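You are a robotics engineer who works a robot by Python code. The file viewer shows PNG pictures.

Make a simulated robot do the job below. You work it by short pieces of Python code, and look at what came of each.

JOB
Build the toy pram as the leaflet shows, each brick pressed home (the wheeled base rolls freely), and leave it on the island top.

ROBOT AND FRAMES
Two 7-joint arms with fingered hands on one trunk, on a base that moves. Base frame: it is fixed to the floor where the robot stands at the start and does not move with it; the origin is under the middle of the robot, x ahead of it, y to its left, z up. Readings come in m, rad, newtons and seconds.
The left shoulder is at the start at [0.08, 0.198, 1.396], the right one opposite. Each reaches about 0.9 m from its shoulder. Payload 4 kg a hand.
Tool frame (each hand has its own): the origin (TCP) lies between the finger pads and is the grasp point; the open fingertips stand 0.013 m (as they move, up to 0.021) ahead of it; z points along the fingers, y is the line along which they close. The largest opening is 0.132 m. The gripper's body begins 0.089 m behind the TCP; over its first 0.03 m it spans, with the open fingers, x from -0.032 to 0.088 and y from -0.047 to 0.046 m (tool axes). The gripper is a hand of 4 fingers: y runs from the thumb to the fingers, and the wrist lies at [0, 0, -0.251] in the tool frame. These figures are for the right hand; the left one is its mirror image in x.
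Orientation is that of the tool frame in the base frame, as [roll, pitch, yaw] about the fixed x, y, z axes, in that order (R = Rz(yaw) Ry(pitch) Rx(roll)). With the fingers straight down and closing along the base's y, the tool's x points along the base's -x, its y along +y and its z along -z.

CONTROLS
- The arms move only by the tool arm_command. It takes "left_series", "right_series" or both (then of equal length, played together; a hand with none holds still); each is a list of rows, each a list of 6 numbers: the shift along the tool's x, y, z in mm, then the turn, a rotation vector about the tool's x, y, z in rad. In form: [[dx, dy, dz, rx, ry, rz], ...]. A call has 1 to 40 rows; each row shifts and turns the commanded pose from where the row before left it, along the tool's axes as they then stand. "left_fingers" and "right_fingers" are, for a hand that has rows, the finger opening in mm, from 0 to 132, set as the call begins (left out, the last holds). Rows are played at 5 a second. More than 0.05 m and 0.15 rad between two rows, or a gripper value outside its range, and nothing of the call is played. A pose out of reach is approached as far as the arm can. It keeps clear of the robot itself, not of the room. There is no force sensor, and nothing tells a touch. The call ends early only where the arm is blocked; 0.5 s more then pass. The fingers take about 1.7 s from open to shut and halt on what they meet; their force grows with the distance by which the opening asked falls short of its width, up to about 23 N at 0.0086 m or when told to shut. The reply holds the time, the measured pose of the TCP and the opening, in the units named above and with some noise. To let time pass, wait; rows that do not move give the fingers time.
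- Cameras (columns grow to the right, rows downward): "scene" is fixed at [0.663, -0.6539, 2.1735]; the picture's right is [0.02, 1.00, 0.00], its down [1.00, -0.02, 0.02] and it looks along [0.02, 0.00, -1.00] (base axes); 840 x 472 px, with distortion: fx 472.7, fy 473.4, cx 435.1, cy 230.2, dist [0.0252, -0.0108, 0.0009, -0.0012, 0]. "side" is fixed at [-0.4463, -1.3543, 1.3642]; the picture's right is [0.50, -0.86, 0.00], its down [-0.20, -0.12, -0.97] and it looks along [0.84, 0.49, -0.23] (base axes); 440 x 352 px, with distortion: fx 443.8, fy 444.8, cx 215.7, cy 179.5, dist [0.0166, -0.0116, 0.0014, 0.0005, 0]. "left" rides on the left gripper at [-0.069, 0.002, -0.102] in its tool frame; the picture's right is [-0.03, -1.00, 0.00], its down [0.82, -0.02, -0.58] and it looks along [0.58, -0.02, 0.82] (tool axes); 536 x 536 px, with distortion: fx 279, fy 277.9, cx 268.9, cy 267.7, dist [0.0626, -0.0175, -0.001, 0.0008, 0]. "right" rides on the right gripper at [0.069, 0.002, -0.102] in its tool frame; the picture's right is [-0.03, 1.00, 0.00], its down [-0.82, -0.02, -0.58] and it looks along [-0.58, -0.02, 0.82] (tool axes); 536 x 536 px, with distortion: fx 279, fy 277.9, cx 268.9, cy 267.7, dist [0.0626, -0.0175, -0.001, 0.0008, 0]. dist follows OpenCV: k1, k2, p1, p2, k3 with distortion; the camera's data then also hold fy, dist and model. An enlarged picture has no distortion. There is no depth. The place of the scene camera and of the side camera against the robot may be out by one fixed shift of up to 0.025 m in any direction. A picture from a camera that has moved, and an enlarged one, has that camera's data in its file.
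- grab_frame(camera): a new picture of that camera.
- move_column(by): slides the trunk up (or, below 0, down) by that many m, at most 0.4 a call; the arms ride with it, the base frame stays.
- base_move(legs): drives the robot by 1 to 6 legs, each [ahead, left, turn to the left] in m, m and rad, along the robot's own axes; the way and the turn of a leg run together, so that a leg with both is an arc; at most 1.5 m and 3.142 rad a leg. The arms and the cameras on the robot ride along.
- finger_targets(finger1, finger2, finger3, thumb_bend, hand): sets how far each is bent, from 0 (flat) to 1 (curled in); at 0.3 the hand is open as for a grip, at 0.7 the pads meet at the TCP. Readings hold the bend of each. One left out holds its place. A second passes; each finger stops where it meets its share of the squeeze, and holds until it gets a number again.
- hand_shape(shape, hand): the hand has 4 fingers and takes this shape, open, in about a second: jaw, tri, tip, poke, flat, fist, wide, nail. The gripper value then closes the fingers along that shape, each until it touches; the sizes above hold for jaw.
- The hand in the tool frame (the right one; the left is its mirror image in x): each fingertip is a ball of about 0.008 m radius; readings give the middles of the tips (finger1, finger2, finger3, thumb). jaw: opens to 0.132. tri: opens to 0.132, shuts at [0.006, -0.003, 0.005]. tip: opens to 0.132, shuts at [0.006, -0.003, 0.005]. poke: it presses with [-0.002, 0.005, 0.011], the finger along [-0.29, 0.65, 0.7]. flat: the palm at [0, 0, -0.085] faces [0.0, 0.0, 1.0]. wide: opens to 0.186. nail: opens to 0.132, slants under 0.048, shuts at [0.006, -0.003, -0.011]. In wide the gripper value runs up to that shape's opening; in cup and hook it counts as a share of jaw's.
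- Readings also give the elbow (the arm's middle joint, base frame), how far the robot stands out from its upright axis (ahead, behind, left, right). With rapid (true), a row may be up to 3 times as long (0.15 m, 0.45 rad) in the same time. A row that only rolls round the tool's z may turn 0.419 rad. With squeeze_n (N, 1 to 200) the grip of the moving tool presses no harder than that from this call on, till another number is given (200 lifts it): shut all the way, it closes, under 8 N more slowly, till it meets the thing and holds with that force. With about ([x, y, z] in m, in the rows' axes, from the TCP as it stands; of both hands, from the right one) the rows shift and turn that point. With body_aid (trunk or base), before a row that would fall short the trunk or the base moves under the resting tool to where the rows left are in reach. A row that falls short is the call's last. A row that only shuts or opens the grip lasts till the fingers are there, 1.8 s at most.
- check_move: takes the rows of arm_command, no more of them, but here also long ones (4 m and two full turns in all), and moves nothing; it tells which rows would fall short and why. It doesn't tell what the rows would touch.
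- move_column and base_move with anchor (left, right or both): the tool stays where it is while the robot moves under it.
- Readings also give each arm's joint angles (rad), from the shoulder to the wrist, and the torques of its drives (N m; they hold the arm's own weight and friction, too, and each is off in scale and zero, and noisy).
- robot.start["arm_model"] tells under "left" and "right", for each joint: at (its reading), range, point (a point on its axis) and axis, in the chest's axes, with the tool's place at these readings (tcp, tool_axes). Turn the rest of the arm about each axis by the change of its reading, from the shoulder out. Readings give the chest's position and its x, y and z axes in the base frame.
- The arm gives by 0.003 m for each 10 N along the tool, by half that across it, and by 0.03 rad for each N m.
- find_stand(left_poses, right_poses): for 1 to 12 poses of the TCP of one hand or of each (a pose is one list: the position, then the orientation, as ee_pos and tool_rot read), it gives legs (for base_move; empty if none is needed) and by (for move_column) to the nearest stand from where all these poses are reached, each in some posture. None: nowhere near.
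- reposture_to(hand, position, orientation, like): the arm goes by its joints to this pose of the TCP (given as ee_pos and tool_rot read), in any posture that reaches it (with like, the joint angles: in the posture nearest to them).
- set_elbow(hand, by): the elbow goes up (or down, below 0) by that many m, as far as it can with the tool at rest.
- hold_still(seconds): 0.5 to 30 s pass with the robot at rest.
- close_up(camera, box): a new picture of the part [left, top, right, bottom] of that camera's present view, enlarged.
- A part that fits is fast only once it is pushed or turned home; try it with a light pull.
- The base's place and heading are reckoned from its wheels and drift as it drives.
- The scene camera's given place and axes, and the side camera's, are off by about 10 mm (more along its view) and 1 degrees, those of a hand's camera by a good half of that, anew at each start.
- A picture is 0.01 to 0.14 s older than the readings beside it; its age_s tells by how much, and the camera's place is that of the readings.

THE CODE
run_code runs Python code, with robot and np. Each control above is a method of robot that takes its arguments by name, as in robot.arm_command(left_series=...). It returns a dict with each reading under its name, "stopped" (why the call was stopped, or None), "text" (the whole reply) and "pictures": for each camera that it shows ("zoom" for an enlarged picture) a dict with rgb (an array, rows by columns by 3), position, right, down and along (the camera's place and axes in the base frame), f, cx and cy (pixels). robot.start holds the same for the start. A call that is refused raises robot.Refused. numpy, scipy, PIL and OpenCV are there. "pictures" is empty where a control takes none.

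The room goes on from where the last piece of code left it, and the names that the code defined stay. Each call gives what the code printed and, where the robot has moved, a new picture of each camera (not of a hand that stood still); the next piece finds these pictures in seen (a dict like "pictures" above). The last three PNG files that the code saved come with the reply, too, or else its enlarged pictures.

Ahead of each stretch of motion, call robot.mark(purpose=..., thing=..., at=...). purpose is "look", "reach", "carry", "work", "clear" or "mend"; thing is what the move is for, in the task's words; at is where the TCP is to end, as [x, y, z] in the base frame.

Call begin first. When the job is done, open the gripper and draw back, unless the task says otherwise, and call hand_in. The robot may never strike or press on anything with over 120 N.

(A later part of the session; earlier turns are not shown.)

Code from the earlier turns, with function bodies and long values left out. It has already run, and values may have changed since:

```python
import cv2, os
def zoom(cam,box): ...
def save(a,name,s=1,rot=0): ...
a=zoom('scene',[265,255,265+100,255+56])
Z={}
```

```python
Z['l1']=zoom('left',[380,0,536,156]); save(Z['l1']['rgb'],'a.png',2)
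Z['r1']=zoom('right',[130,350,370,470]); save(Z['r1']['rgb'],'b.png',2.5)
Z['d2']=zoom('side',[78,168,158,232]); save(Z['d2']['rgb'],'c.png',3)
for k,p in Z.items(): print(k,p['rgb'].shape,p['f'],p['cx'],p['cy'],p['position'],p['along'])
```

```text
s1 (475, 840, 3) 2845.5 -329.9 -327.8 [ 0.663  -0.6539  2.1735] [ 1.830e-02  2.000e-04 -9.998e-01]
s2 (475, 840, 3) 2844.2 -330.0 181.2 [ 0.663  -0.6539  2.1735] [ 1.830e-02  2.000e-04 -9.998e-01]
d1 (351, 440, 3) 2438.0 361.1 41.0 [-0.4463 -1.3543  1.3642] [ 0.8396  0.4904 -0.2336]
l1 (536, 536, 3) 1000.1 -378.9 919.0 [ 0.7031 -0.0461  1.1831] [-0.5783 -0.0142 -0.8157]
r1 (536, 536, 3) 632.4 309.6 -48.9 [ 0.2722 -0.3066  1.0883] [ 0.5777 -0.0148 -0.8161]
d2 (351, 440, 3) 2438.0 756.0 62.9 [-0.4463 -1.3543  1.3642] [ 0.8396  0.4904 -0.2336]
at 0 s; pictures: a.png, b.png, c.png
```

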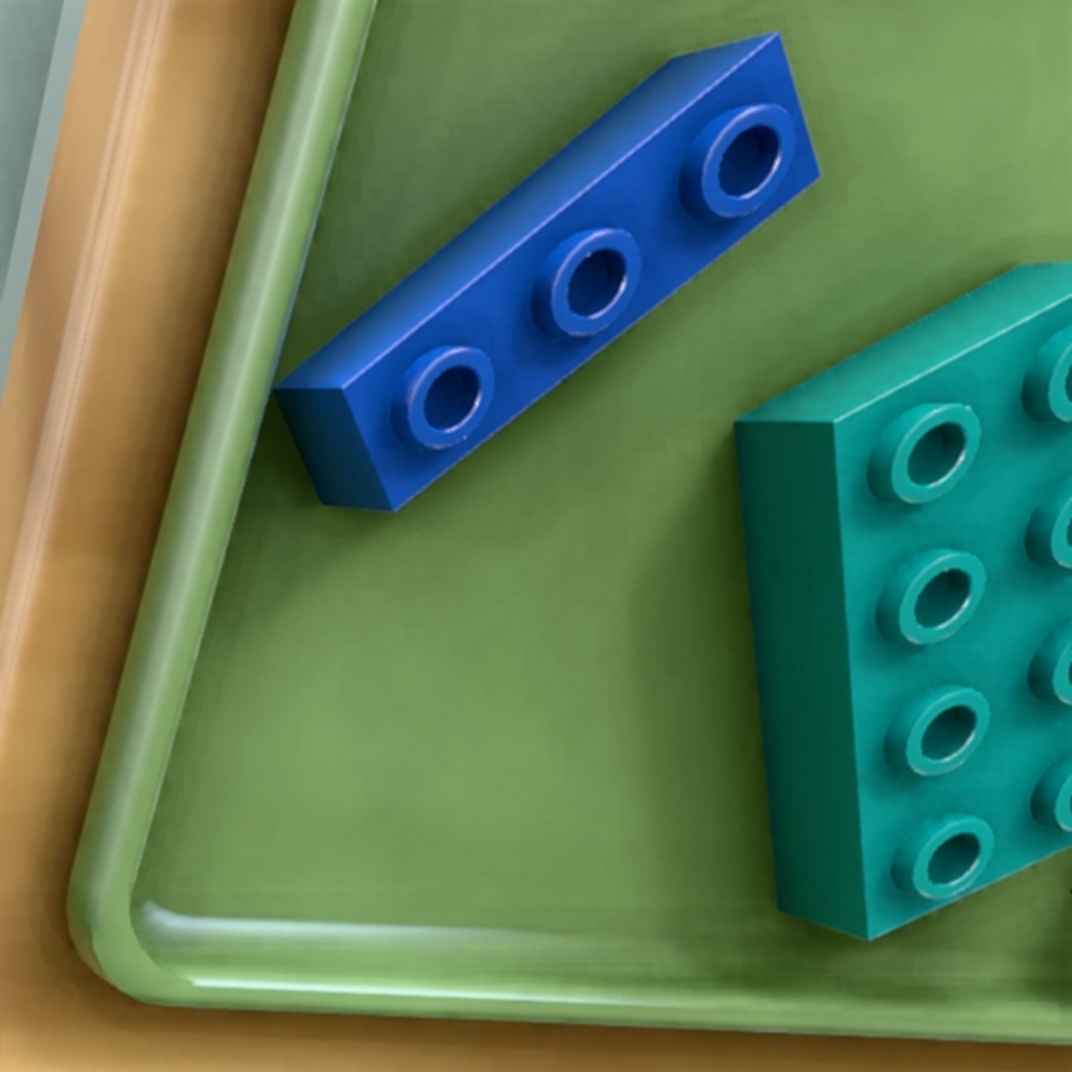

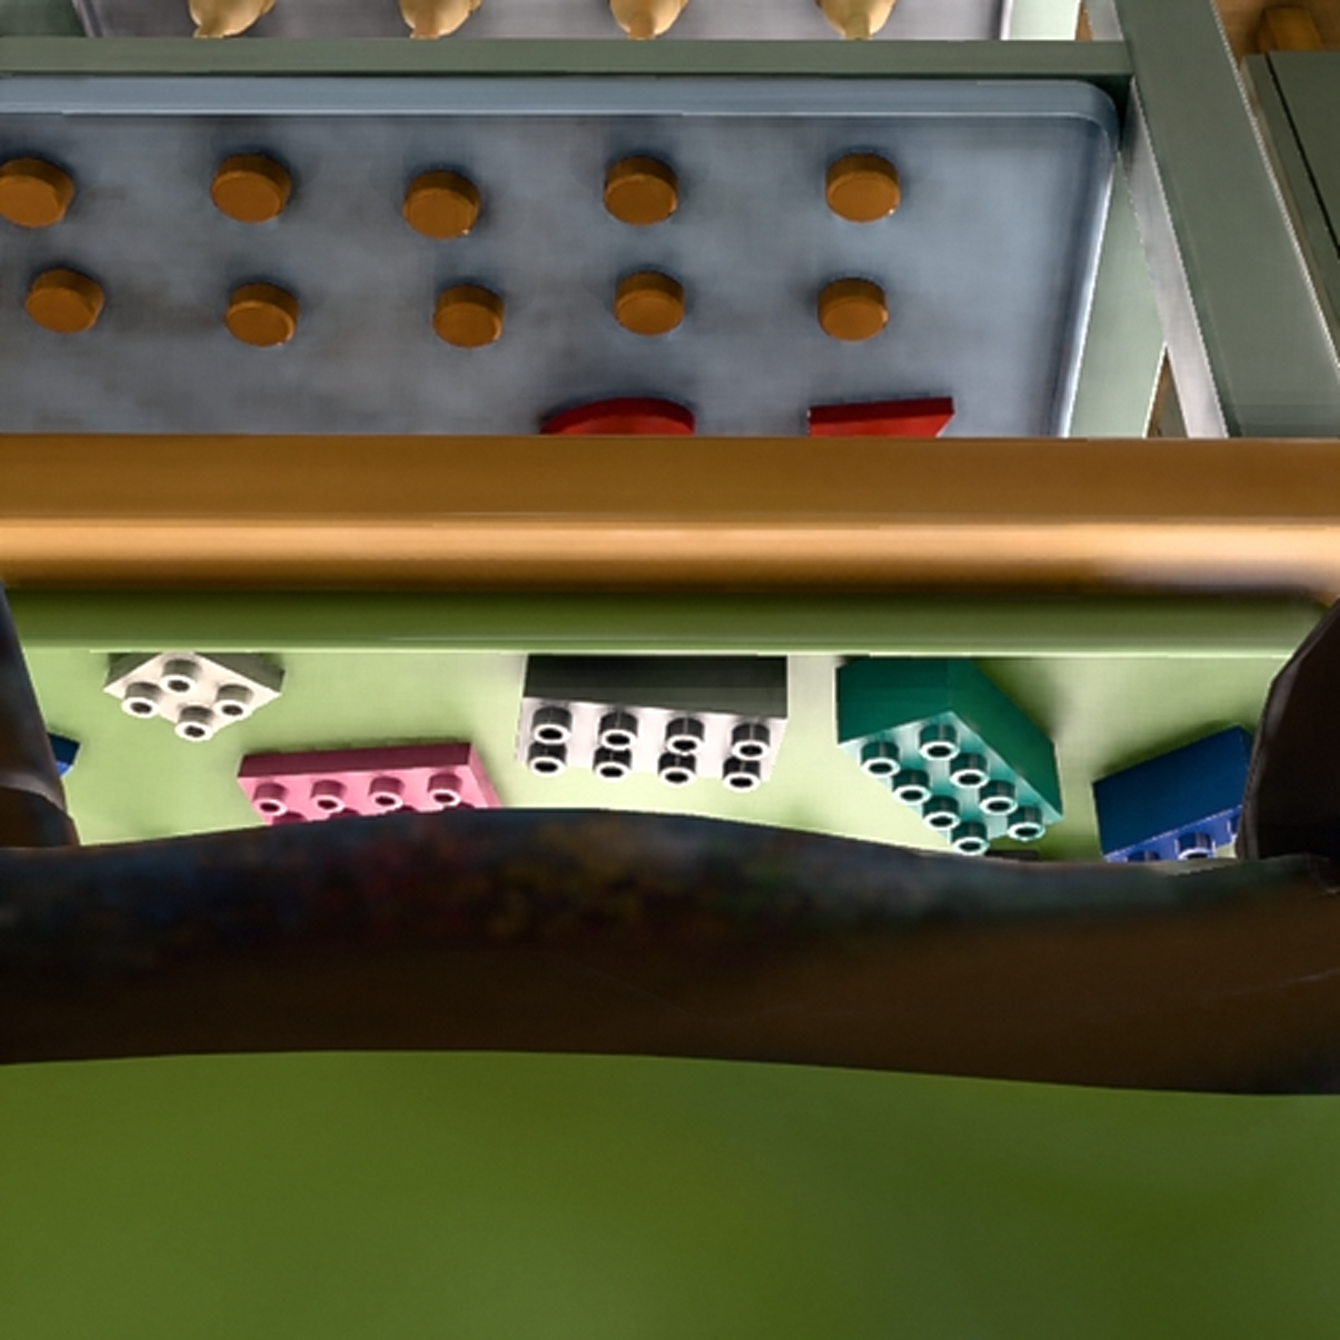

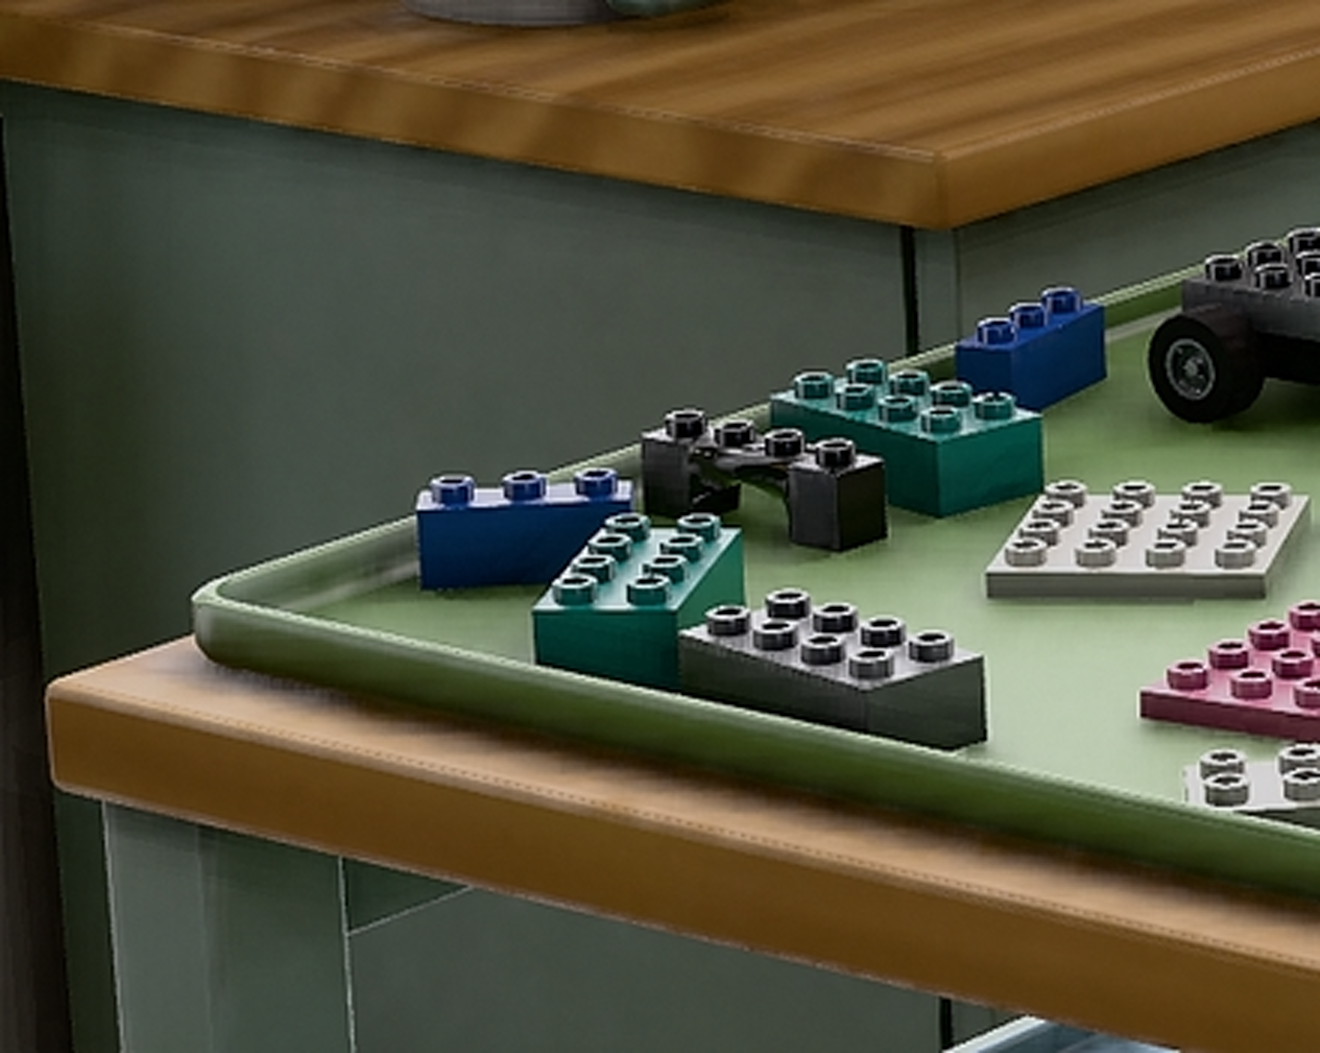

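```python
from scipy.spatial.transform import Rotation as Rot
from scipy.optimize import least_squares
np.set_printoptions(precision=4,suppress=True,linewidth=160)
def camR(p):
    R=np.array([p['right'],p['down'],p['along']],float).T
    u,s,v=np.linalg.svd(R); return u@v
def ray(p,u,v):
    if 'dist' in p:
        K=np.array([[p['f'],0,p['cx']],[0,p['fy'],p['cy']],[0,0,1]])
        x,y=cv2.undistortPoints(np.array([[[u,v]]],float),K,np.array(p['dist'],float))[0,0]
    else: x,y=(u-p['cx'])/p['f'],(v-p['cy'])/p['f']
    d=camR(p)@np.array([x,y,1.]); return np.array(p['position'],float),d/np.linalg.norm(d)
def tri(rs):
    A=sum(np.eye(3)-np.outer(d,d) for o,d in rs); b=sum((np.eye(3)-np.outer(d,d))@o for o,d in rs)
    X=np.linalg.solve(A,b); return X,[np.linalg.norm(np.cross(X-o,d)) for o,d in rs]
def onz(p,u,v,z):
    o,d=ray(p,u,v); return o+d*(z-o[2])/d[2]
def sc(u,s): return (u+.5)/s-.5
obs={'A':dict(s2=(961,120),l1=(958,855),r1=(938,741),d2=(574,586)),
     'B':dict(s2=(1062,277),l1=(936,451),r1=(1026,830),d2=(627,521)),
     'C':dict(s2=(1194,370),l1=(748,158),r1=(1138,863),d2=(596,476))}
S=dict(s2=1.7,l1=2,r1=2.5,d2=3)
for n,o in obs.items():
    rs={k:ray(Z[k],sc(u,S[k]),sc(v,S[k])) for k,(u,v) in o.items()}
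    print(n,tri([rs['l1'],rs['r1']]),tri([rs['s2'],rs['d2']]))
for z in(0.86,0.88,0.9,0.92,0.94):
    print(z,[np.linalg.norm(onz(Z[k],*[sc(x,S[k]) for x in obs['A'][k]],z)-onz(Z[k],*[sc(x,S[k]) for x in obs['B'][k]],z))/3 for k in S])
sp=robot.start['pictures']['scene']
for n,uv in dict(isl1=(257,205),isl2=(623,193),isl3=(631,424),isl4=(265,437),tr1=(452,208),tr2=(624,202),tr3=(627,360),tr4=(455,365),lf1=(288,239),lf2=(445,263)).items(): print(n,onz(sp,*uv,0.9))
```

```text
A (array([ 0.6632, -0.2749,  0.8952]), [np.float64(0.0030417813939813024), np.float64(0.003041781393981324)]) (array([ 0.6549, -0.273 ,  0.9212]), [np.float64(0.01706663558078253), np.float64(0.017066635580782655)])
B (array([ 0.7066, -0.2502,  0.8959]), [np.float64(0.004051523055479974), np.float64(0.004051523055479991)]) (array([ 0.6965, -0.2485,  0.9219]), [np.float64(0.018069898242521833), np.float64(0.01806989824252187)])
C (array([ 0.733 , -0.2177,  0.8929]), [np.float64(0.004454335452350853), np.float64(0.004454335452350906)]) (array([ 0.7216, -0.2152,  0.9216]), [np.float64(0.018798125444132792), np.float64(0.018798125444133007)])
0.86 [np.float64(0.016946850274702382), np.float64(0.018576306335646373), np.float64(0.02089501661995398), np.float64(0.018792536239892858)]
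0.88 [np.float64(0.016688809158985577), np.float64(0.017426426649131566), np.float64(0.019064528961613713), np.float64(0.01804709648424454)]
0.9 [np.float64(0.016430768043268703), np.float64(0.016276546962616784), np.float64(0.01723404130327347), np.float64(0.017301656728596255)]
0.92 [np.float64(0.0161727269275519), np.float64(0.015126667276102004), np.float64(0.015403553644933211), np.float64(0.016556216972947967)]
0.94 [np.float64(0.015914685811835073), np.float64(0.013976787589587225), np.float64(0.013573065986592976), np.float64(0.015810777217299683)]
isl1 [ 0.6101 -1.1295  0.9   ]
isl2 [ 0.5956 -0.1474  0.9   ]
isl3 [ 1.2173 -0.1344  0.9   ]
isl4 [ 1.2337 -1.1212  0.9   ]
tr1 [ 0.6274 -0.6071  0.9   ]
tr2 [ 0.6197 -0.145   0.9   ]
tr3 [ 1.0448 -0.1425  0.9   ]
tr4 [ 1.0509 -0.6064  0.9   ]
lf1 [ 0.7027 -1.0491  0.9   ]
lf2 [ 0.7751 -0.6286  0.9   ]
at 0 s; pictures: none, as the robot has not moved
```

```python
src=r'''
import numpy as np, cv2
from PIL import Image
from scipy.spatial.transform import Rotation as Rot
from scipy.optimize import least_squares, minimize
from scipy.ndimage import map_coordinates
G=dict(P=0.016,H=0.0192,PL=0.0064,ro=0.0047,ri=0.003,sh=0.0045,gap=0.0001)
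def T(p=(0,0,0),R=None,yaw=None):
    M=np.eye(4); M[:3,3]=p
    if R is not None: M[:3,:3]=R
    if yaw is not None: M[:3,:3]=Rot.from_euler('z',yaw).as_matrix()
    return M
def D6(x): return T(x[:3],Rot.from_rotvec(x[3:6]).as_matrix())
def v6(M): return np.r_[M[:3,3],Rot.from_matrix(M[:3,:3]).as_rotvec()]
inv=np.linalg.inv
def ap(M,X): return np.asarray(X)@M[:3,:3].T+M[:3,3]
def yawof(M): return np.arctan2(M[1,0],M[0,0])
def camT(p):
    R=np.array([p['right'],p['down'],p['along']],float).T
    u,s,v=np.linalg.svd(R); return T(p['position'],u@v)
def projc(p,Xc):
    x=Xc[...,0]/Xc[...,2]; y=Xc[...,1]/Xc[...,2]
    if 'dist' in p:
        k1,k2,p1,p2,k3=p['dist']; r2=x*x+y*y; g=1+k1*r2+k2*r2*r2+k3*r2**3
        x,y=x*g+2*p1*x*y+p2*(r2+2*x*x),y*g+p1*(r2+2*y*y)+2*p2*x*y
        return np.stack([p['f']*x+p['cx'],p['fy']*y+p['cy']],-1)
    return np.stack([p['f']*x+p['cx'],p['f']*y+p['cy']],-1)
def dims(k):
    typ,nx,ny=k
    h=G['PL'] if typ in('plate','tile','base') else G['H']
    return nx*G['P']/2-G['gap'],ny*G['P']/2-G['gap'],h
def studs(k):
    typ,nx,ny=k; P=G['P']
    if typ=='tile': return np.zeros((0,2))
    S=np.array([[(i-(nx-1)/2)*P,(j-(ny-1)/2)*P] for i in range(nx) for j in range(ny)])
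    if typ=='slope': S=S[S[:,1]>0]
    return S
def edges(k,step=0.0015,nc=20):
    # points, tangents, kinds (0 stud outer,1 stud inner,2 top edge,3 vertical,4 bottom edge,5 stud foot)
    typ,nx,ny=k; a,b,h=dims(k); X=[];Tn=[];K=[]
    def circ(c,r,z,kind,n=nc):
        t=(np.arange(n)+.5)*2*np.pi/n
        X.append(np.c_[c[0]+r*np.cos(t),c[1]+r*np.sin(t),np.full(n,z)]);Tn.append(np.c_[-np.sin(t),np.cos(t),0*t]);K.append(np.full(n,kind))
    def line(p,q,kind):
        p=np.array(p,float);q=np.array(q,float);L=np.linalg.norm(q-p);n=max(2,int(L/step));s=(np.arange(n)+.5)/n
        s=0.0008/L+s*(1-0.0016/L)
        X.append(p+np.outer(s,q-p));Tn.append(np.tile((q-p)/L,(n,1)));K.append(np.full(n,kind))
    for c in studs(k):
        circ(c,G['ro'],h+G['sh'],0);circ(c,G['ri'],h+G['sh'],1);circ(c,G['ro'],h,5)
    if typ=='round':
        circ((0,0),a,h,2,40);circ((0,0),a,0.00001,4,40)
    elif typ=='slope':
        l=G['PL']
        for p,q,kd in[((-a,0,h),(a,0,h),2),((-a,b,h),(a,b,h),2),((-a,-b,l),(a,-b,l),2),((-a,-b,0),(a,-b,0),4),((-a,b,0),(a,b,0),4)]: line(p,q,kd)
        for s in(-a,a):
            line((s,0,h),(s,b,h),2);line((s,0,h),(s,-b,l),2);line((s,-b,0),(s,b,0),4);line((s,b,0),(s,b,h),3);line((s,-b,0),(s,-b,l),3)
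    else:
        C=[(-a,-b),(a,-b),(a,b),(-a,b)]
        for i in range(4):
            p,q=C[i],C[(i+1)%4]
            line((*p,h),(*q,h),2);line((*p,0),(*p,h),3)
            if typ=='arch' and i%2==0:
                sg=np.sign(p[0]);line((*p,0),(sg*G['P'],p[1],0),4);line((*q,0),(-sg*G['P'],p[1],0),4)
            elif typ!='base': line((*p,0),(*q,0),4)
    return np.vstack(X),np.vstack(Tn),np.concatenate(K)
def hidden(o,X,k,M,eps=0.00012):
    # is the segment o->X (world) cut by part k at pose M
    Mi=inv(M);o=ap(Mi,o);X=ap(Mi,X);d=X-o;a,b,h=dims(k);out=np.zeros(len(X),bool)
    d=np.where(abs(d)<1e-12,1e-12,d)
    def cyl(c,r,z0,z1):
        ox=o[:2]-c;A=(d[:,:2]**2).sum(1);B=d[:,:2]@ox;Cc=ox@ox-r*r;ds=B*B-A*Cc;s=np.sqrt(np.maximum(ds,0))
        ta=(z0-o[2])/d[:,2];tb=(z1-o[2])/d[:,2]
        t0=np.maximum((-B-s)/A,np.minimum(ta,tb));t1=np.minimum((-B+s)/A,np.maximum(ta,tb))
        return (ds>0)&(t0<t1)&(t0<1)&(t1>0)
    if k[0]=='round': out|=cyl(np.zeros(2),a-eps,eps,h-eps)
    else:
        lo=np.array([-a+eps,-b+eps,eps]);hi=np.array([a-eps,b-eps,h-eps])
        ta=(lo-o)/d;tb=(hi-o)/d;t0=np.minimum(ta,tb).max(1);t1=np.maximum(ta,tb).min(1)
        if k[0]=='slope':
            n=np.array([0,-(h-G['PL']),b]);n/=np.linalg.norm(n);c=n[2]*h-eps;dn=d@n;tt=(c-o@n)/dn
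            t0=np.where(dn<0,np.maximum(t0,tt),t0);t1=np.where(dn>0,np.minimum(t1,tt),t1)
        out|=(t0<t1)&(t0<1)&(t1>0)
    for c in studs(k): out|=cyl(c,G['ro']-eps,h-eps,h+G['sh']-eps)
    return out
def caps_hidden(o,X,caps):
    out=np.zeros(len(X),bool);d=X-o;L2=(d*d).sum(1)
    for c,r in caps:
        t=np.clip(d@(c-o)/L2,0,1);out|=np.linalg.norm(o+d*t[:,None]-c,axis=1)<r
    return out
def vis_edges(pic,C,items,occ=(),caps=(),kinds=(0,1,2,3,4,5),margin=4):
    # items: [(kind,M)], C camera pose, all in one frame
    Xs=[];Ts=[];Ks=[];Ci=inv(C);Hh,W=pic['rgb'].shape[:2]
    for k,M in items:
        X,Tn,K=edges(k);Xs.append(ap(M,X));Ts.append(Tn@M[:3,:3].T);Ks.append(K)
    X=np.vstack(Xs);Tn=np.vstack(Ts);K=np.concatenate(Ks)
    Xc=ap(Ci,X);uv=projc(pic,Xc)
    ok=np.isin(K,kinds)&(Xc[:,2]>0.02)&(uv[:,0]>margin)&(uv[:,0]<W-1-margin)&(uv[:,1]>margin)&(uv[:,1]<Hh-1-margin)
    X,Tn,K=X[ok],Tn[ok],K[ok]
    for k,M in list(items)+list(occ):
        if len(X)==0: break
        ok=~hidden(C[:3,3],X,k,M);X,Tn,K=X[ok],Tn[ok],K[ok]
    if len(caps) and len(X):
        ok=~caps_hidden(C[:3,3],X,caps);X,Tn,K=X[ok],Tn[ok],K[ok]
    return X,Tn,K
def grads(pic,sig):
    c=pic.setdefault('_g',{})
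    if sig not in c:
        I=np.sqrt(pic['rgb'].astype(np.float32)+8)*16
        I=cv2.GaussianBlur(I,(0,0),sig)
        c[sig]=(cv2.Sobel(I,cv2.CV_32F,1,0,ksize=3)/8*sig,cv2.Sobel(I,cv2.CV_32F,0,1,ksize=3)/8*sig)
    return c[sig]
def samp(pic,sig,uv,n):
    gx,gy=grads(pic,sig);sh=uv.shape[:-1]
    u=uv.reshape(-1,2).astype(np.float32);N=len(u);pad=(-N)%1000
    u=np.vstack([u,np.zeros((pad,2),np.float32)]).reshape(-1,1000,2)
    a=cv2.remap(gx,u,None,cv2.INTER_LINEAR).reshape(-1,3)[:N].reshape(*sh,3);b=cv2.remap(gy,u,None,cv2.INTER_LINEAR).reshape(-1,3)[:N].reshape(*sh,3)
    gn=a*n[...,0:1]+b*n[...,1:2];gt=-a*n[...,1:2]+b*n[...,0:1]
    return np.sqrt((gn**2).mean(-1)),np.sqrt((gt**2).mean(-1))
def uvn(pic,Ci,X,Tn):
    uv=projc(pic,ap(Ci,X));t=projc(pic,ap(Ci,X+Tn*1e-4))-uv;t/=np.linalg.norm(t,axis=-1,keepdims=True)+1e-12
    return uv,np.stack([-t[...,1],t[...,0]],-1)
def score(pic,Ci,X,Tn,sig):
    uv,n=uvn(pic,Ci,X,Tn);gn,gt=samp(pic,sig,uv,n)
    return ((gn-gt)/(gn+gt+3.0)).mean(-1)
def match(pic,Ci,X,Tn,r,sig=1.0,thr=1.0):
    uv,n=uvn(pic,Ci,X,Tn);s=np.arange(-r,r+.01,0.25)
    gn,gt=samp(pic,sig,uv[:,None]+n[:,None]*s[None,:,None],n[:,None])
    pk=np.zeros_like(gn,bool);pk[:,1:-1]=(gn[:,1:-1]>=gn[:,:-2])&(gn[:,1:-1]>gn[:,2:])
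    sc=np.where(pk&(gn>1.5*gt)&(gn>thr),np.sqrt(gn)*np.exp(-.5*(s/r)**2),0);i=sc.argmax(1);ar=np.arange(len(i));ok=sc[ar,i]>0
    w=np.maximum(gn-0.8*gn[ar,i][:,None],0)*(abs(s[None]-s[i][:,None])<=1.0);off=(w*s).sum(1)/(w.sum(1)+1e-9)
    return ok,uv+n*off[:,None],n,np.minimum(gn[ar,i]/5,1)
def draw(pic,C,X,name=None,s=2,col=(255,0,0),img=None,crop=False):
    if img is None: img=cv2.resize(pic['rgb'],None,fx=s,fy=s,interpolation=cv2.INTER_CUBIC)
    uv=(projc(pic,ap(inv(C),X))+.5)*s-.5
    for u,v in uv: cv2.circle(img,(int(round(u*16)),int(round(v*16))),14,col,-1,cv2.LINE_AA,4)
    if name: Image.fromarray(img).save(name)
    return img
'''
open('vis.py','w').write(src); exec(src)
tz=zoom('scene',[445,195,635,370]); print(tz['f'],tz['cx'],tz['cy'])
KIND=dict(base=('base',8,4),grayA=('brick',4,2),grayB=('brick',4,2),white1=('plate',4,4),white2=('plate',4,4),teal1=('brick',4,2),teal2=('brick',4,2),teal3=('brick',4,2),teal4=('brick',4,2),
 pink=('plate',4,4),white22=('plate',2,2),blue3a=('brick',3,1),blue3b=('brick',3,1),blue2=('brick',2,1),bluearch=('arch',4,1),slope=('slope',4,2),yellow=('plate',2,2),tile=('tile',4,2),round1=('round',1,1),round2=('round',1,1),blackarch=('arch',4,1))
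init=dict(base=(527,340,-1.3),grayA=(466,52,6.5),grayB=(409,374,66),white1=(495,190,-32),white2=(317,400,38.7),teal1=(545,71,58),teal2=(595,209,7),teal3=(491,424,1.3),teal4=(220,381,102),pink=(385,133,-8.6),white22=(344,60,45),blue3a=(613,100,-44.5),blue3b=(624,285,76),blue2=(217,185,88),bluearch=(614,411,95),slope=(412,265,86),yellow=(213,295,0),tile=(272,117,-55),round1=(315,175,0),round2=(238,436,0),blackarch=(596,161,-.5))
ZS=0.910; HB=0.028
W0={}
for n,(u,v,a) in init.items():
    k=KIND[n]; z0=ZS+(HB if n=='base' else 0); zt=z0+dims(k)[2]
    p=onz(tz,u,v,zt); q=onz(tz,u+10*np.cos(np.radians(a)),v+10*np.sin(np.radians(a)),zt)
    W0[n]=T([p[0],p[1],z0],yaw=np.arctan2(q[1]-p[1],q[0]-p[0]))
X,Tn,K=vis_edges(tz,camT(tz),[(KIND[n],W0[n]) for n in W0],kinds=(0,2,3,4))
draw(tz,camT(tz),X,'a.png',2.2);
```

```text
1286.5 135.0 95.5
at 0 s; pictures: a.png
```

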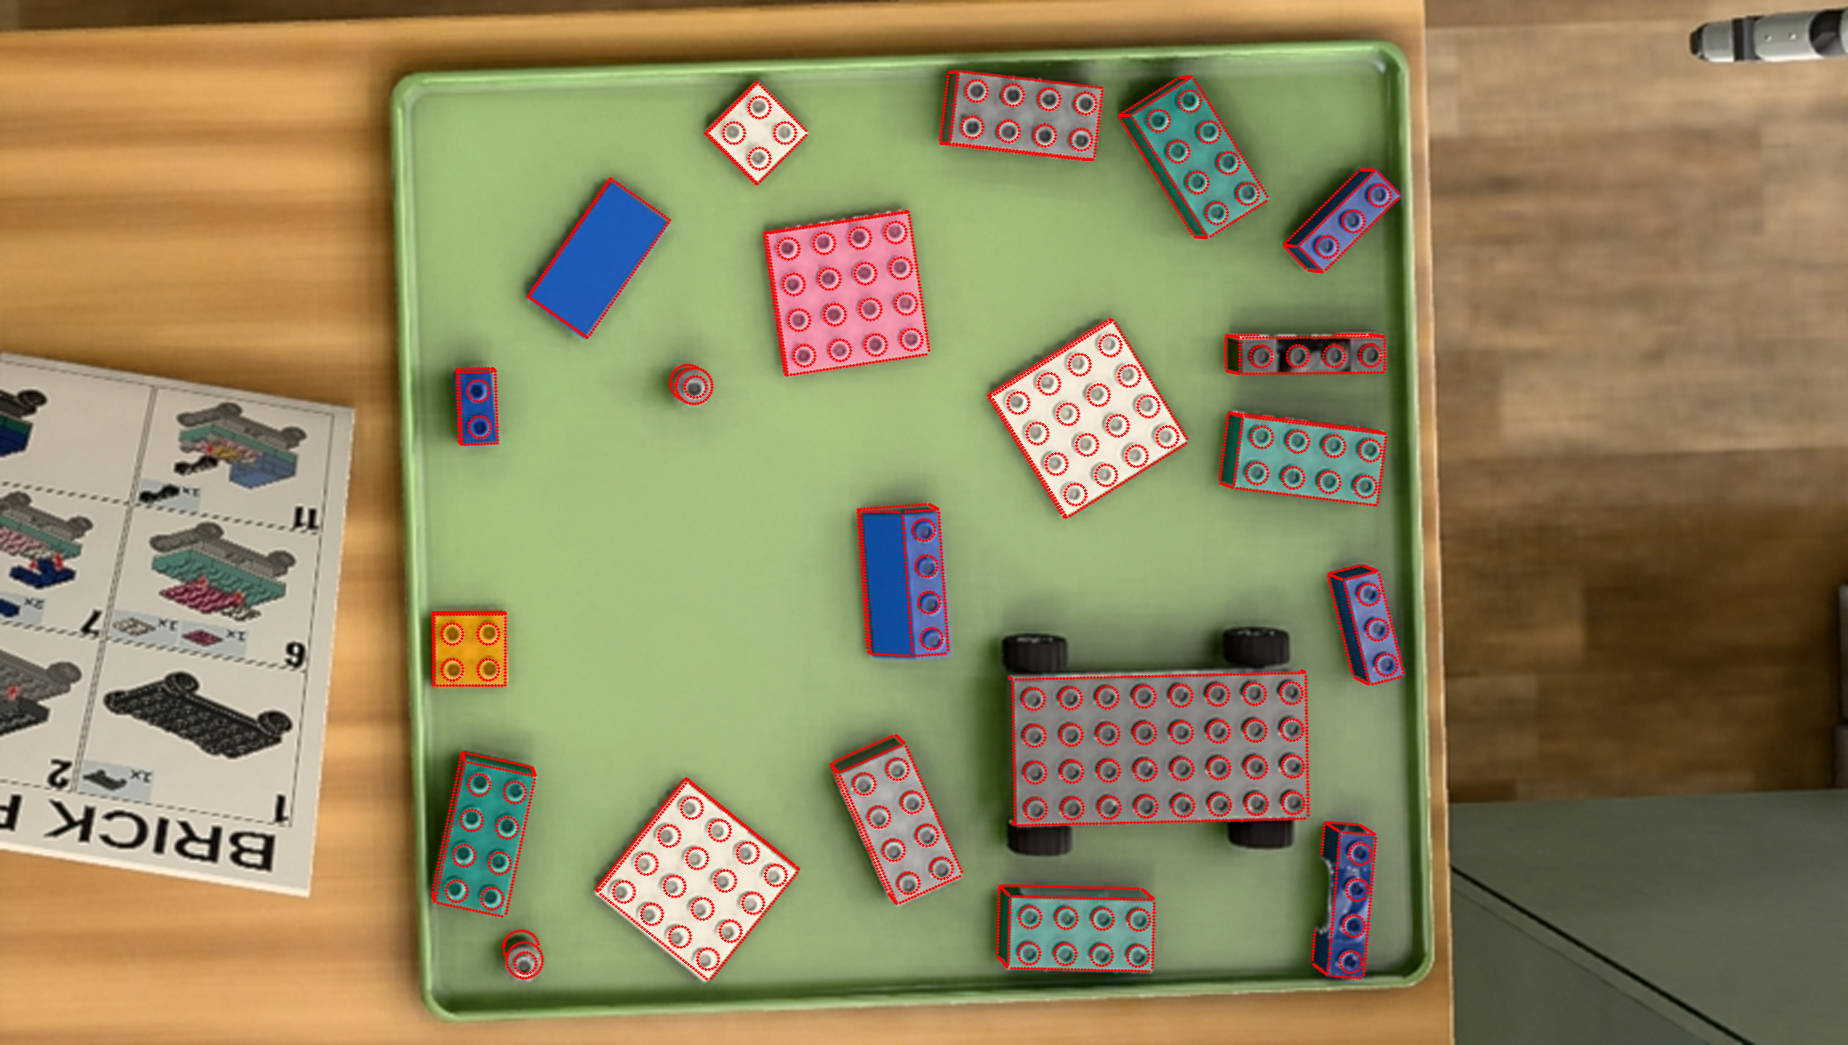

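```python
SC=[zoom('scene',[u,v,u+140,v+79]) for u in(445,492) for v in(198,245,290)]
SD=[zoom('side',[u,172,u+73,172+58]) for u in(85,120,158)]
def refine_part(pics,Cs,k,M,occ=(),rs=(3,2),dof=(0,1,5),kinds=(0,1,2,3,4,5),caps=(),sig=1.0,prior=None,ret=False):
    dof=list(dof)
    for r in rs:
        ob=[]
        for p,C in zip(pics,Cs):
            X,Tn,K=vis_edges(p,C,[(k,M)],occ,caps,kinds)
            if len(X)<5: continue
            ok,q,n,w=match(p,inv(C),X,Tn,r,sig); ob.append((p,inv(C),ap(inv(M),X[ok]),q[ok],n[ok],w[ok]))
        def f(x):
            y=np.zeros(6);y[dof]=x;Mx=M@D6(y*[1e-3,1e-3,1e-3,1e-2,1e-2,1e-2])
            return np.concatenate([w*((projc(p,ap(Ci@Mx,X))-q)*n).sum(1) for p,Ci,X,q,n,w in ob])
        s=least_squares(f,np.zeros(len(dof)),loss='cauchy',f_scale=max(0.5,r/4)); y=np.zeros(6);y[dof]=s.x;M=M@D6(y*[1e-3,1e-3,1e-3,1e-2,1e-2,1e-2])
    return M,np.median(abs(s.fun)),len(s.fun)
W=dict(W0)
for n in W:
    W[n],e,N=refine_part(SC,[camT(p) for p in SC],KIND[n],W[n],rs=(4,3,2),dof=(0,1) if 'round' in n else(0,1,5))
    print(n,W[n][:3,3],round(np.degrees(yawof(W[n])),2),round(e,2),N)
# side camera from hand-picked studs
def stud(n,i,Wd=None):
    k=KIND[n];return ap((Wd or W)[n],np.r_[studs(k)[i],dims(k)[2]+G['sh']])
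def nearest_stud(n,P):
    S_=np.array([stud(n,i) for i in range(len(studs(KIND[n])))]);return S_[np.argmin(np.linalg.norm(S_[:,:2]-P[:2],axis=1))]
pts=[(nearest_stud('teal1',onz(Z['s2'],961/1.7,120/1.7,0.933)),'d2',(574,586)),(nearest_stud('blue3a',onz(Z['s2'],1194/1.7,370/1.7,0.933)),'d2',(596,476)),
 (stud('round1',0),'d1',(531,534)),(nearest_stud('blue2',np.array([0,-.6,0])),'d1',(893,604)),(nearest_stud('base',np.array([0,-2,0])),'d1',(398,257)),(nearest_stud('teal3',np.array([2,-2,0])),'d1',(677,208))]
Cd=camT(Z['d1'])
s=least_squares(lambda x:np.r_[np.concatenate([projc(Z[k],ap(inv(Cd@D6(x)),P))-sc(np.array(uv),3) for P,k,uv in pts]),x[:3]*20],np.zeros(6));print(s.x,s.fun)
Cside=Cd@D6(s.x)
X,Tn,K=vis_edges(SD[2],Cside,[(KIND[n],W[n]) for n in W],kinds=(0,2,3,4));draw(SD[2],Cside,X,'a.png',3);
```

```text
base [ 0.9267 -0.2818  0.938 ] 90.69 0.35 4511
grayA [ 0.6499 -0.3327  0.91  ] 82.18 0.34 1230
grayB [ 0.962  -0.3924  0.91  ] 23.24 0.29 1362
white1 [ 0.7845 -0.3038  0.91  ] 121.06 0.25 3634
white2 [ 0.9885 -0.4818  0.91  ] 49.85 0.31 1838
teal1 [ 0.6692 -0.2566  0.91  ] 31.82 0.29 874
teal2 [ 0.8036 -0.2099  0.91  ] 81.89 0.31 1077
teal3 [ 1.0117 -0.3132  0.91  ] 87.46 0.29 1179
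teal4 [ 0.9637 -0.5763  0.91  ] -14.2 0.32 609
pink [ 0.7271 -0.4101  0.91  ] 97.92 0.29 2961
white22 [ 0.6548 -0.4492  0.91  ] 43.41 0.28 670
blue3a [ 0.6984 -0.1914  0.91  ] 133.29 0.32 295
blue3b [ 0.8779 -0.1823  0.91  ] 13.07 0.26 564
blue2 [ 0.7742 -0.5759  0.91  ] 4.93 0.47 419
bluearch [ 1.0006 -0.194   0.91  ] -5.63 0.42 330
slope [ 0.8564 -0.387   0.91  ] 4.03 0.27 1330
yellow [ 0.8828 -0.5801  0.91  ] 90.39 0.23 674
tile [ 0.7101 -0.5207  0.91  ] 143.03 0.19 265
round1 [ 0.7671 -0.4812  0.91  ] 88.96 0.28 403
round2 [ 1.0187 -0.5599  0.91  ] 88.95 0.72 65
blackarch [ 0.7575 -0.2078  0.91  ] 89.8 0.39 640
[ 0.0483 -0.0114 -0.0265  0.0047 -0.0451 -0.0063] [ 0.283  -0.4128 -0.1327  0.9489 -0.0559  0.3219  0.0575  0.2226 -0.3117 -2.577   0.1562  1.4963  0.9655 -0.2289 -0.5301]
at 0 s; pictures: a.png
```

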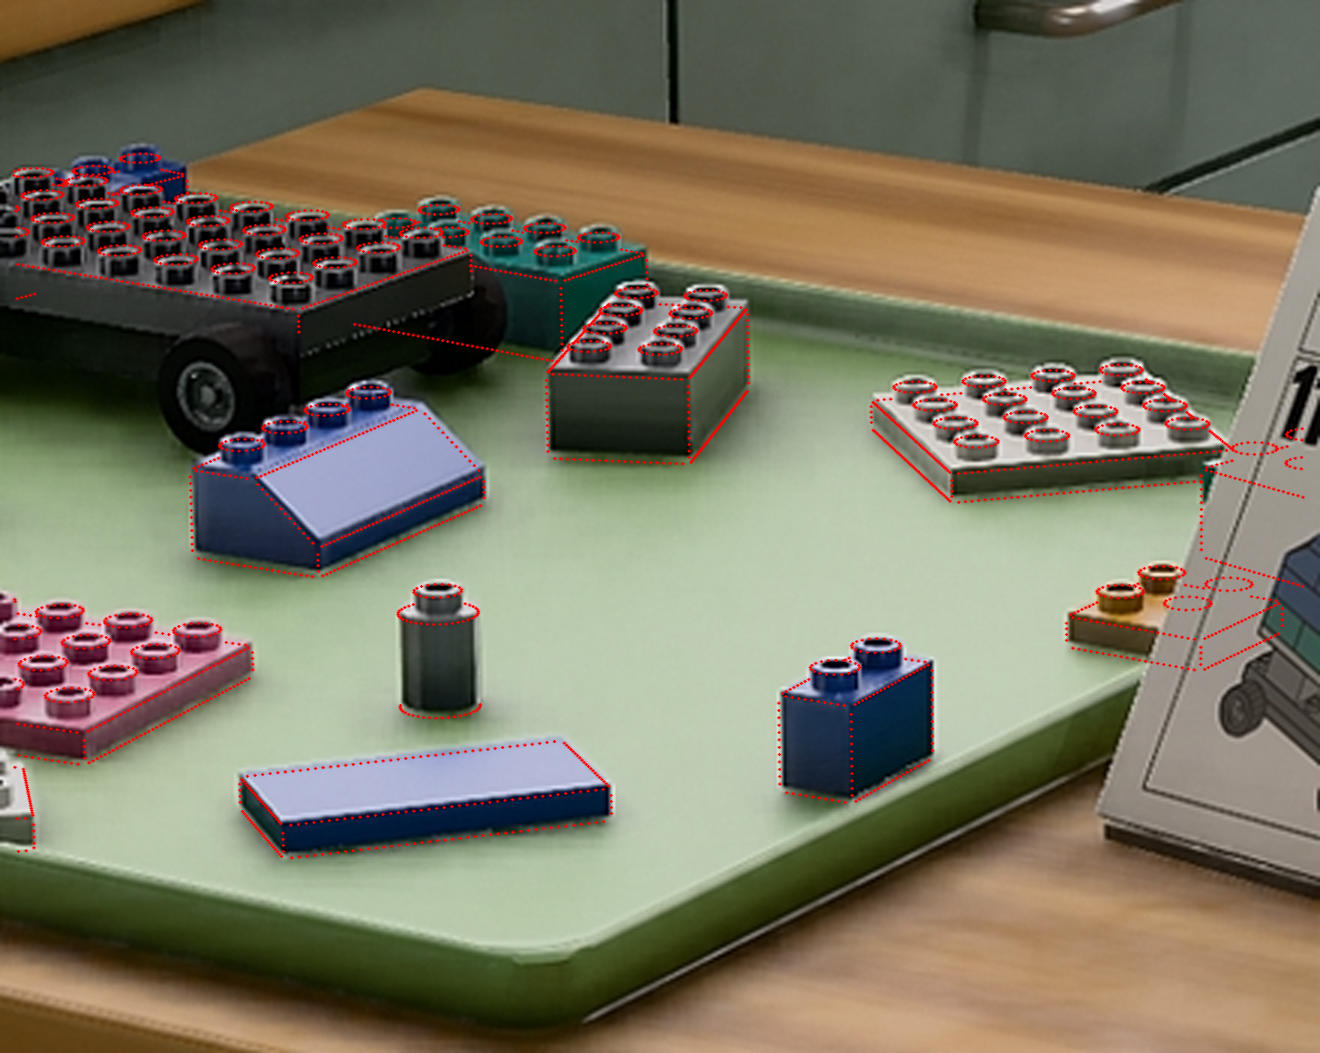

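```python
rs=[robot.grab_frame(camera='right') for i in range(6)]
print(rs[0].keys())
for r in rs: print(r.get('time_s'),r.get('right_ee_pos'),r.get('right_tool_rot'),r['pictures']['right']['position'],r['pictures']['right']['along'],r['pictures']['right']['right'])
print(rs[0]['text'])
a=zoom('side',[0,140,90,212]); save(a['rgb'],'a.png',2.5)
a=zoom('scene',[660,160,770,225]); save(a['rgb'],'b.png',1.5)
a=zoom('scene',[510,0,700,125]); save(a['rgb'],'c.png',1.5)
```

```text
dict_keys(['stopped', 'text', 'taken', 'pictures'])
None None None [ 0.2722 -0.3066  1.0883] [ 0.5777 -0.0148 -0.8161] [0.026  0.9997 0.0002]
None None None [ 0.2722 -0.3066  1.0883] [ 0.5777 -0.0148 -0.8161] [0.026  0.9997 0.0002]
None None None [ 0.2722 -0.3066  1.0883] [ 0.5777 -0.0148 -0.8161] [0.026  0.9997 0.0002]
None None None [ 0.2722 -0.3066  1.0883] [ 0.5777 -0.0148 -0.8161] [0.026  0.9997 0.0002]
None None None [ 0.2722 -0.3066  1.0883] [ 0.5777 -0.0148 -0.8161] [0.026  0.9997 0.0002]
None None None [ 0.2722 -0.3066  1.0883] [ 0.5777 -0.0148 -0.8161] [0.026  0.9997 0.0002]
taken
at 0 s; pictures: a.png, b.png, c.png
```

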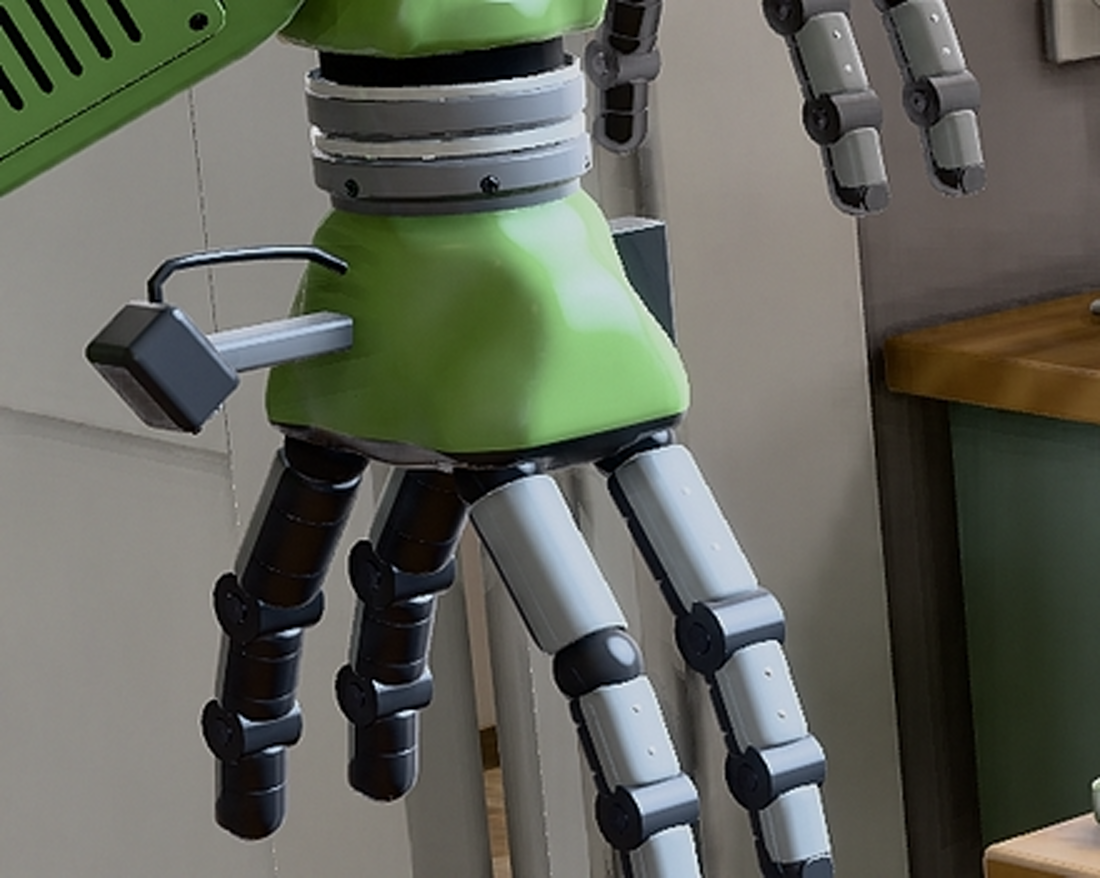

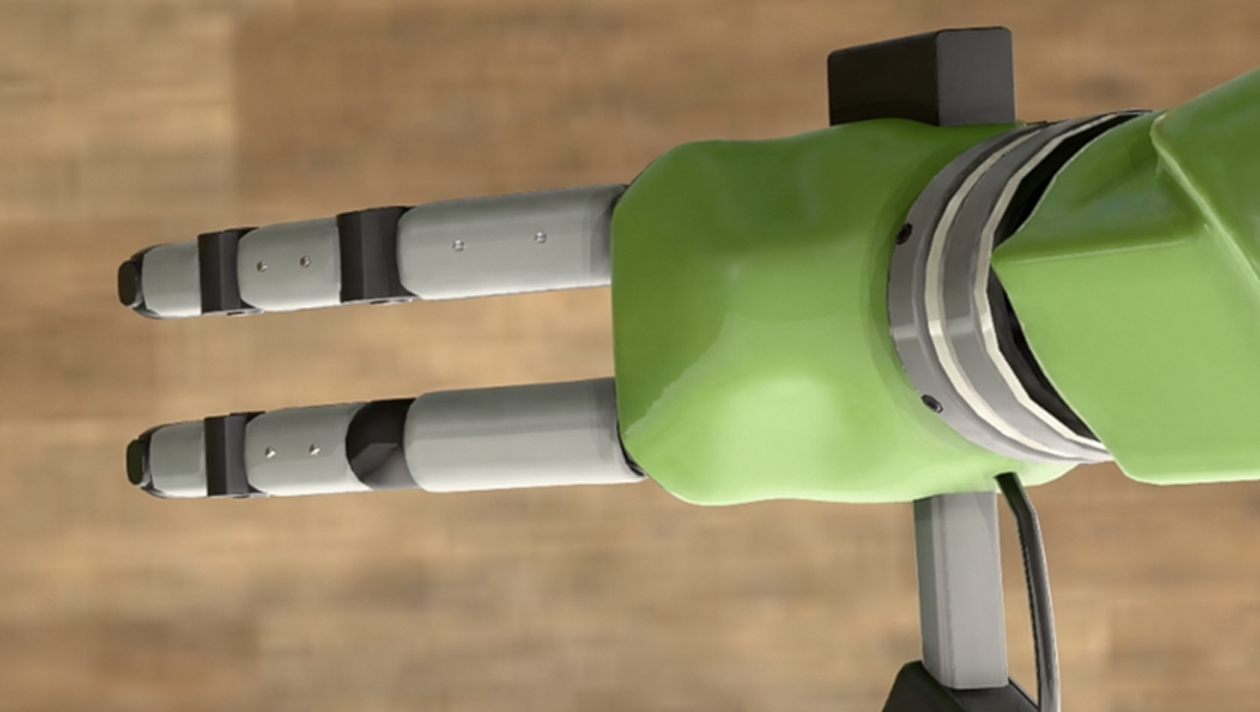

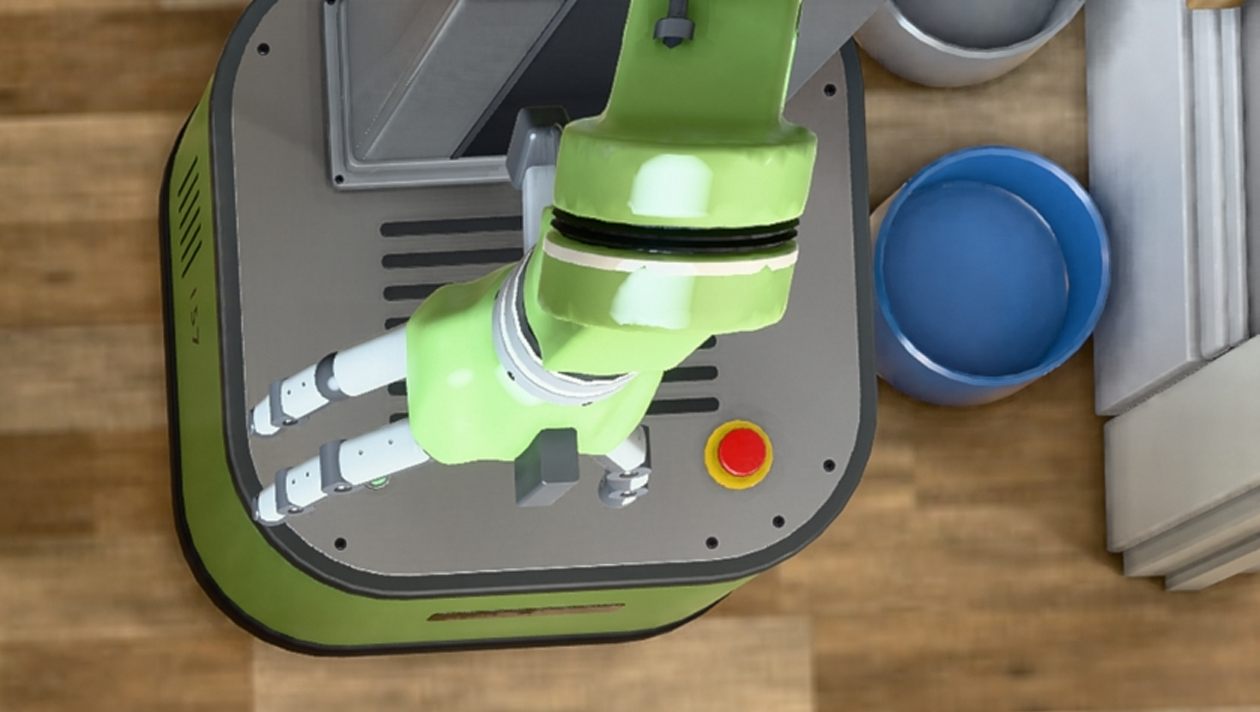

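```python
src2=r'''
GK=['H','PL','ro','ri','sh','gap']
def edges_d(k):
    X,Tn,K=edges(k);Ds=[]
    for g in GK:
        G[g]+=1e-9;X2=edges(k)[0];G[g]-=1e-9
        Ds.append((X2-X)/1e-9 if X2.shape==X.shape else 0*X)
    return X,Tn,K,np.stack(Ds,-1)
def observe(pic,C,Wd,names,r,caps=(),kinds=(0,1,2,3,4,5),sig=1.0,sub=1,occ_extra=()):
    out=[];Ci=inv(C);Hh,Wi=pic['rgb'].shape[:2];o=C[:3,3]
    for n in names:
        k=KIND[n];M=Wd[n];X,Tn,K,Dd=edges_d(k);Xw=ap(M,X);Xc=ap(Ci,Xw);uv=projc(pic,Xc);m=r+3
        idx=np.where(np.isin(K,kinds)&(Xc[:,2]>0.02)&(uv[:,0]>m)&(uv[:,0]<Wi-1-m)&(uv[:,1]>m)&(uv[:,1]<Hh-1-m))[0][::sub]
        for k2,M2 in [(KIND[n2],Wd[n2]) for n2 in Wd]+list(occ_extra):
            if len(idx)==0: break
            d=M[:3,3]-o;t=np.clip((M2[:3,3]-o)@d/(d@d),0,1.1)
            if np.linalg.norm(o+d*t-M2[:3,3])>0.012*(k[1]+k2[1])+0.03: continue
            idx=idx[~hidden(o,Xw[idx],k2,M2)]
        if len(caps) and len(idx): idx=idx[~caps_hidden(o,Xw[idx],caps)]
        if len(idx)<8: continue
        ok,q,nn,w=match(pic,Ci,Xw[idx],Tn[idx]@M[:3,:3].T,r,sig);idx=idx[ok]
        if len(idx)>=8: out.append(dict(n=n,X=X[idx],D=Dd[idx],K=K[idx],q=q[ok],nn=nn[ok],w=w[ok],pic=pic))
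    return out
def gn_solve(x0,blocks,priors,iters=6,c=0.6,floor=1e-6):
    # blocks: [(param names, fun(x)->res, weight)], priors: [(names, fun)]
    x={k:np.array(v,float) for k,v in x0.items()};keys=list(x);off={};N=0
    for k in keys: off[k]=N;N+=len(x[k])
    for it in range(iters):
        A=np.eye(N)*floor;b=np.zeros(N);allr=[]
        for bl in list(blocks)+list(priors):
            names,f=bl[:2];r=f(x);J=[];ix=[]
            for k in names:
                if k not in off: continue
                for i in range(len(x[k])):
                    x[k][i]+=1e-6;J.append((f(x)-r)/1e-6);x[k][i]-=1e-6;ix.append(off[k]+i)
            if not ix: continue
            J=np.array(J).T
            if len(bl)>2: w=bl[2]/(1+(r/c)**2);allr.append(r)
            else: w=np.ones(len(r))
            A[np.ix_(ix,ix)]+=J.T@(J*w[:,None]);b[ix]-=J.T@(w*r)
        d=np.linalg.solve(A,b)
        for k in keys: x[k]+=d[off[k]:off[k]+len(x[k])]
    cov=np.linalg.inv(A);sd={k:np.sqrt(np.diag(cov)[off[k]:off[k]+len(x[k])]) for k in keys}
    return x,sd,allr
def resid(o,Ci,M,dg=None):
    X=o['X'] if dg is None else o['X']+o['D']@dg
    return ((projc(o['pic'],ap(Ci@M,X))-o['q'])*o['nn']).sum(1)
'''
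open('vis2.py','w').write(src2); exec(src2)
# stage 1: fixed cameras only, in the scene camera's own frame
CS=camT(SC[0]); CD=Cside.copy(); 
for r in (4,3,2,2):
    obs=[('S',o) for p in SC for o in observe(p,CS,W,list(W),r,sub=2)]+[('D',o) for p in SD for o in observe(p,CD,W,[n for n in W if n not in('teal4','round2','yellow','white2','white22','grayA')],r,kinds=(0,2,3,4))]
    x0=dict(S=np.zeros(6),D=np.zeros(6),g=np.zeros(6),hb=[0.]); x0.update({n:np.zeros(3) for n in W})
    def PM(x,n): return W[n]@T([x[n][0],x[n][1],x['hb'][0] if n=='base' else 0],yaw=x[n][2])
    bl=[([c,o['n'],'g','hb'],(lambda x,c=c,o=o:resid(o,inv((CS if c=='S' else CD)@D6(x[c])),PM(x,o['n']),x['g'])),o['w']*0.2) for c,o in obs]
    pr=[(['S'],lambda x:x['S']/[1e-5,1e-5,1,1,1,1e-5])]+[([n],lambda x,n=n:x[n]/[.01,.01,.1]) for n in W]
    x,sd,ar=gn_solve(x0,bl,pr,3)
    W={n:PM(x,n) for n in W};CS=CS@D6(x['S']);CD=CD@D6(x['D'])
    for g,d in zip(GK,x['g']): G[g]+=d
    print(r,np.median(abs(np.concatenate(ar))),{k:round(v*1000,2) for k,v in G.items()},W['base'][2,3]-ZS)
print(v6(inv(camT(SC[0]))@CS),sd['S'],v6(inv(camT(SD[0]))@CD))
X,Tn,K=vis_edges(SD[2],CD,[(KIND[n],W[n]) for n in W],kinds=(0,2,3,4));draw(SD[2],CD,X,'a.png',3);
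```

```text
4 0.4483205456285309 {'P': 16.0, 'H': np.float64(19.09), 'PL': np.float64(6.29), 'ro': np.float64(4.6), 'ri': np.float64(2.9), 'sh': np.float64(4.12), 'gap': np.float64(0.17)} 0.026728225165980724
3 0.3378367564164747 {'P': 16.0, 'H': np.float64(18.93), 'PL': np.float64(6.21), 'ro': np.float64(4.62), 'ri': np.float64(2.88), 'sh': np.float64(4.1), 'gap': np.float64(0.18)} 0.025873202985529864
2 0.2907713863470358 {'P': 16.0, 'H': np.float64(18.89), 'PL': np.float64(6.21), 'ro': np.float64(4.64), 'ri': np.float64(2.88), 'sh': np.float64(4.19), 'gap': np.float64(0.18)} 0.025485293529630915
2 0.28359809287458104 {'P': 16.0, 'H': np.float64(18.89), 'PL': np.float64(6.22), 'ro': np.float64(4.64), 'ri': np.float64(2.88), 'sh': np.float64(4.22), 'gap': np.float64(0.18)} 0.02537935847687678
[ 0.     -0.      0.0087  0.0002  0.0096 -0.    ] [0.     0.     0.0012 0.0013 0.0014 0.    ] [ 0.0377 -0.0154 -0.0133  0.0021 -0.0454 -0.0074]
at 0 s; pictures: a.png
```

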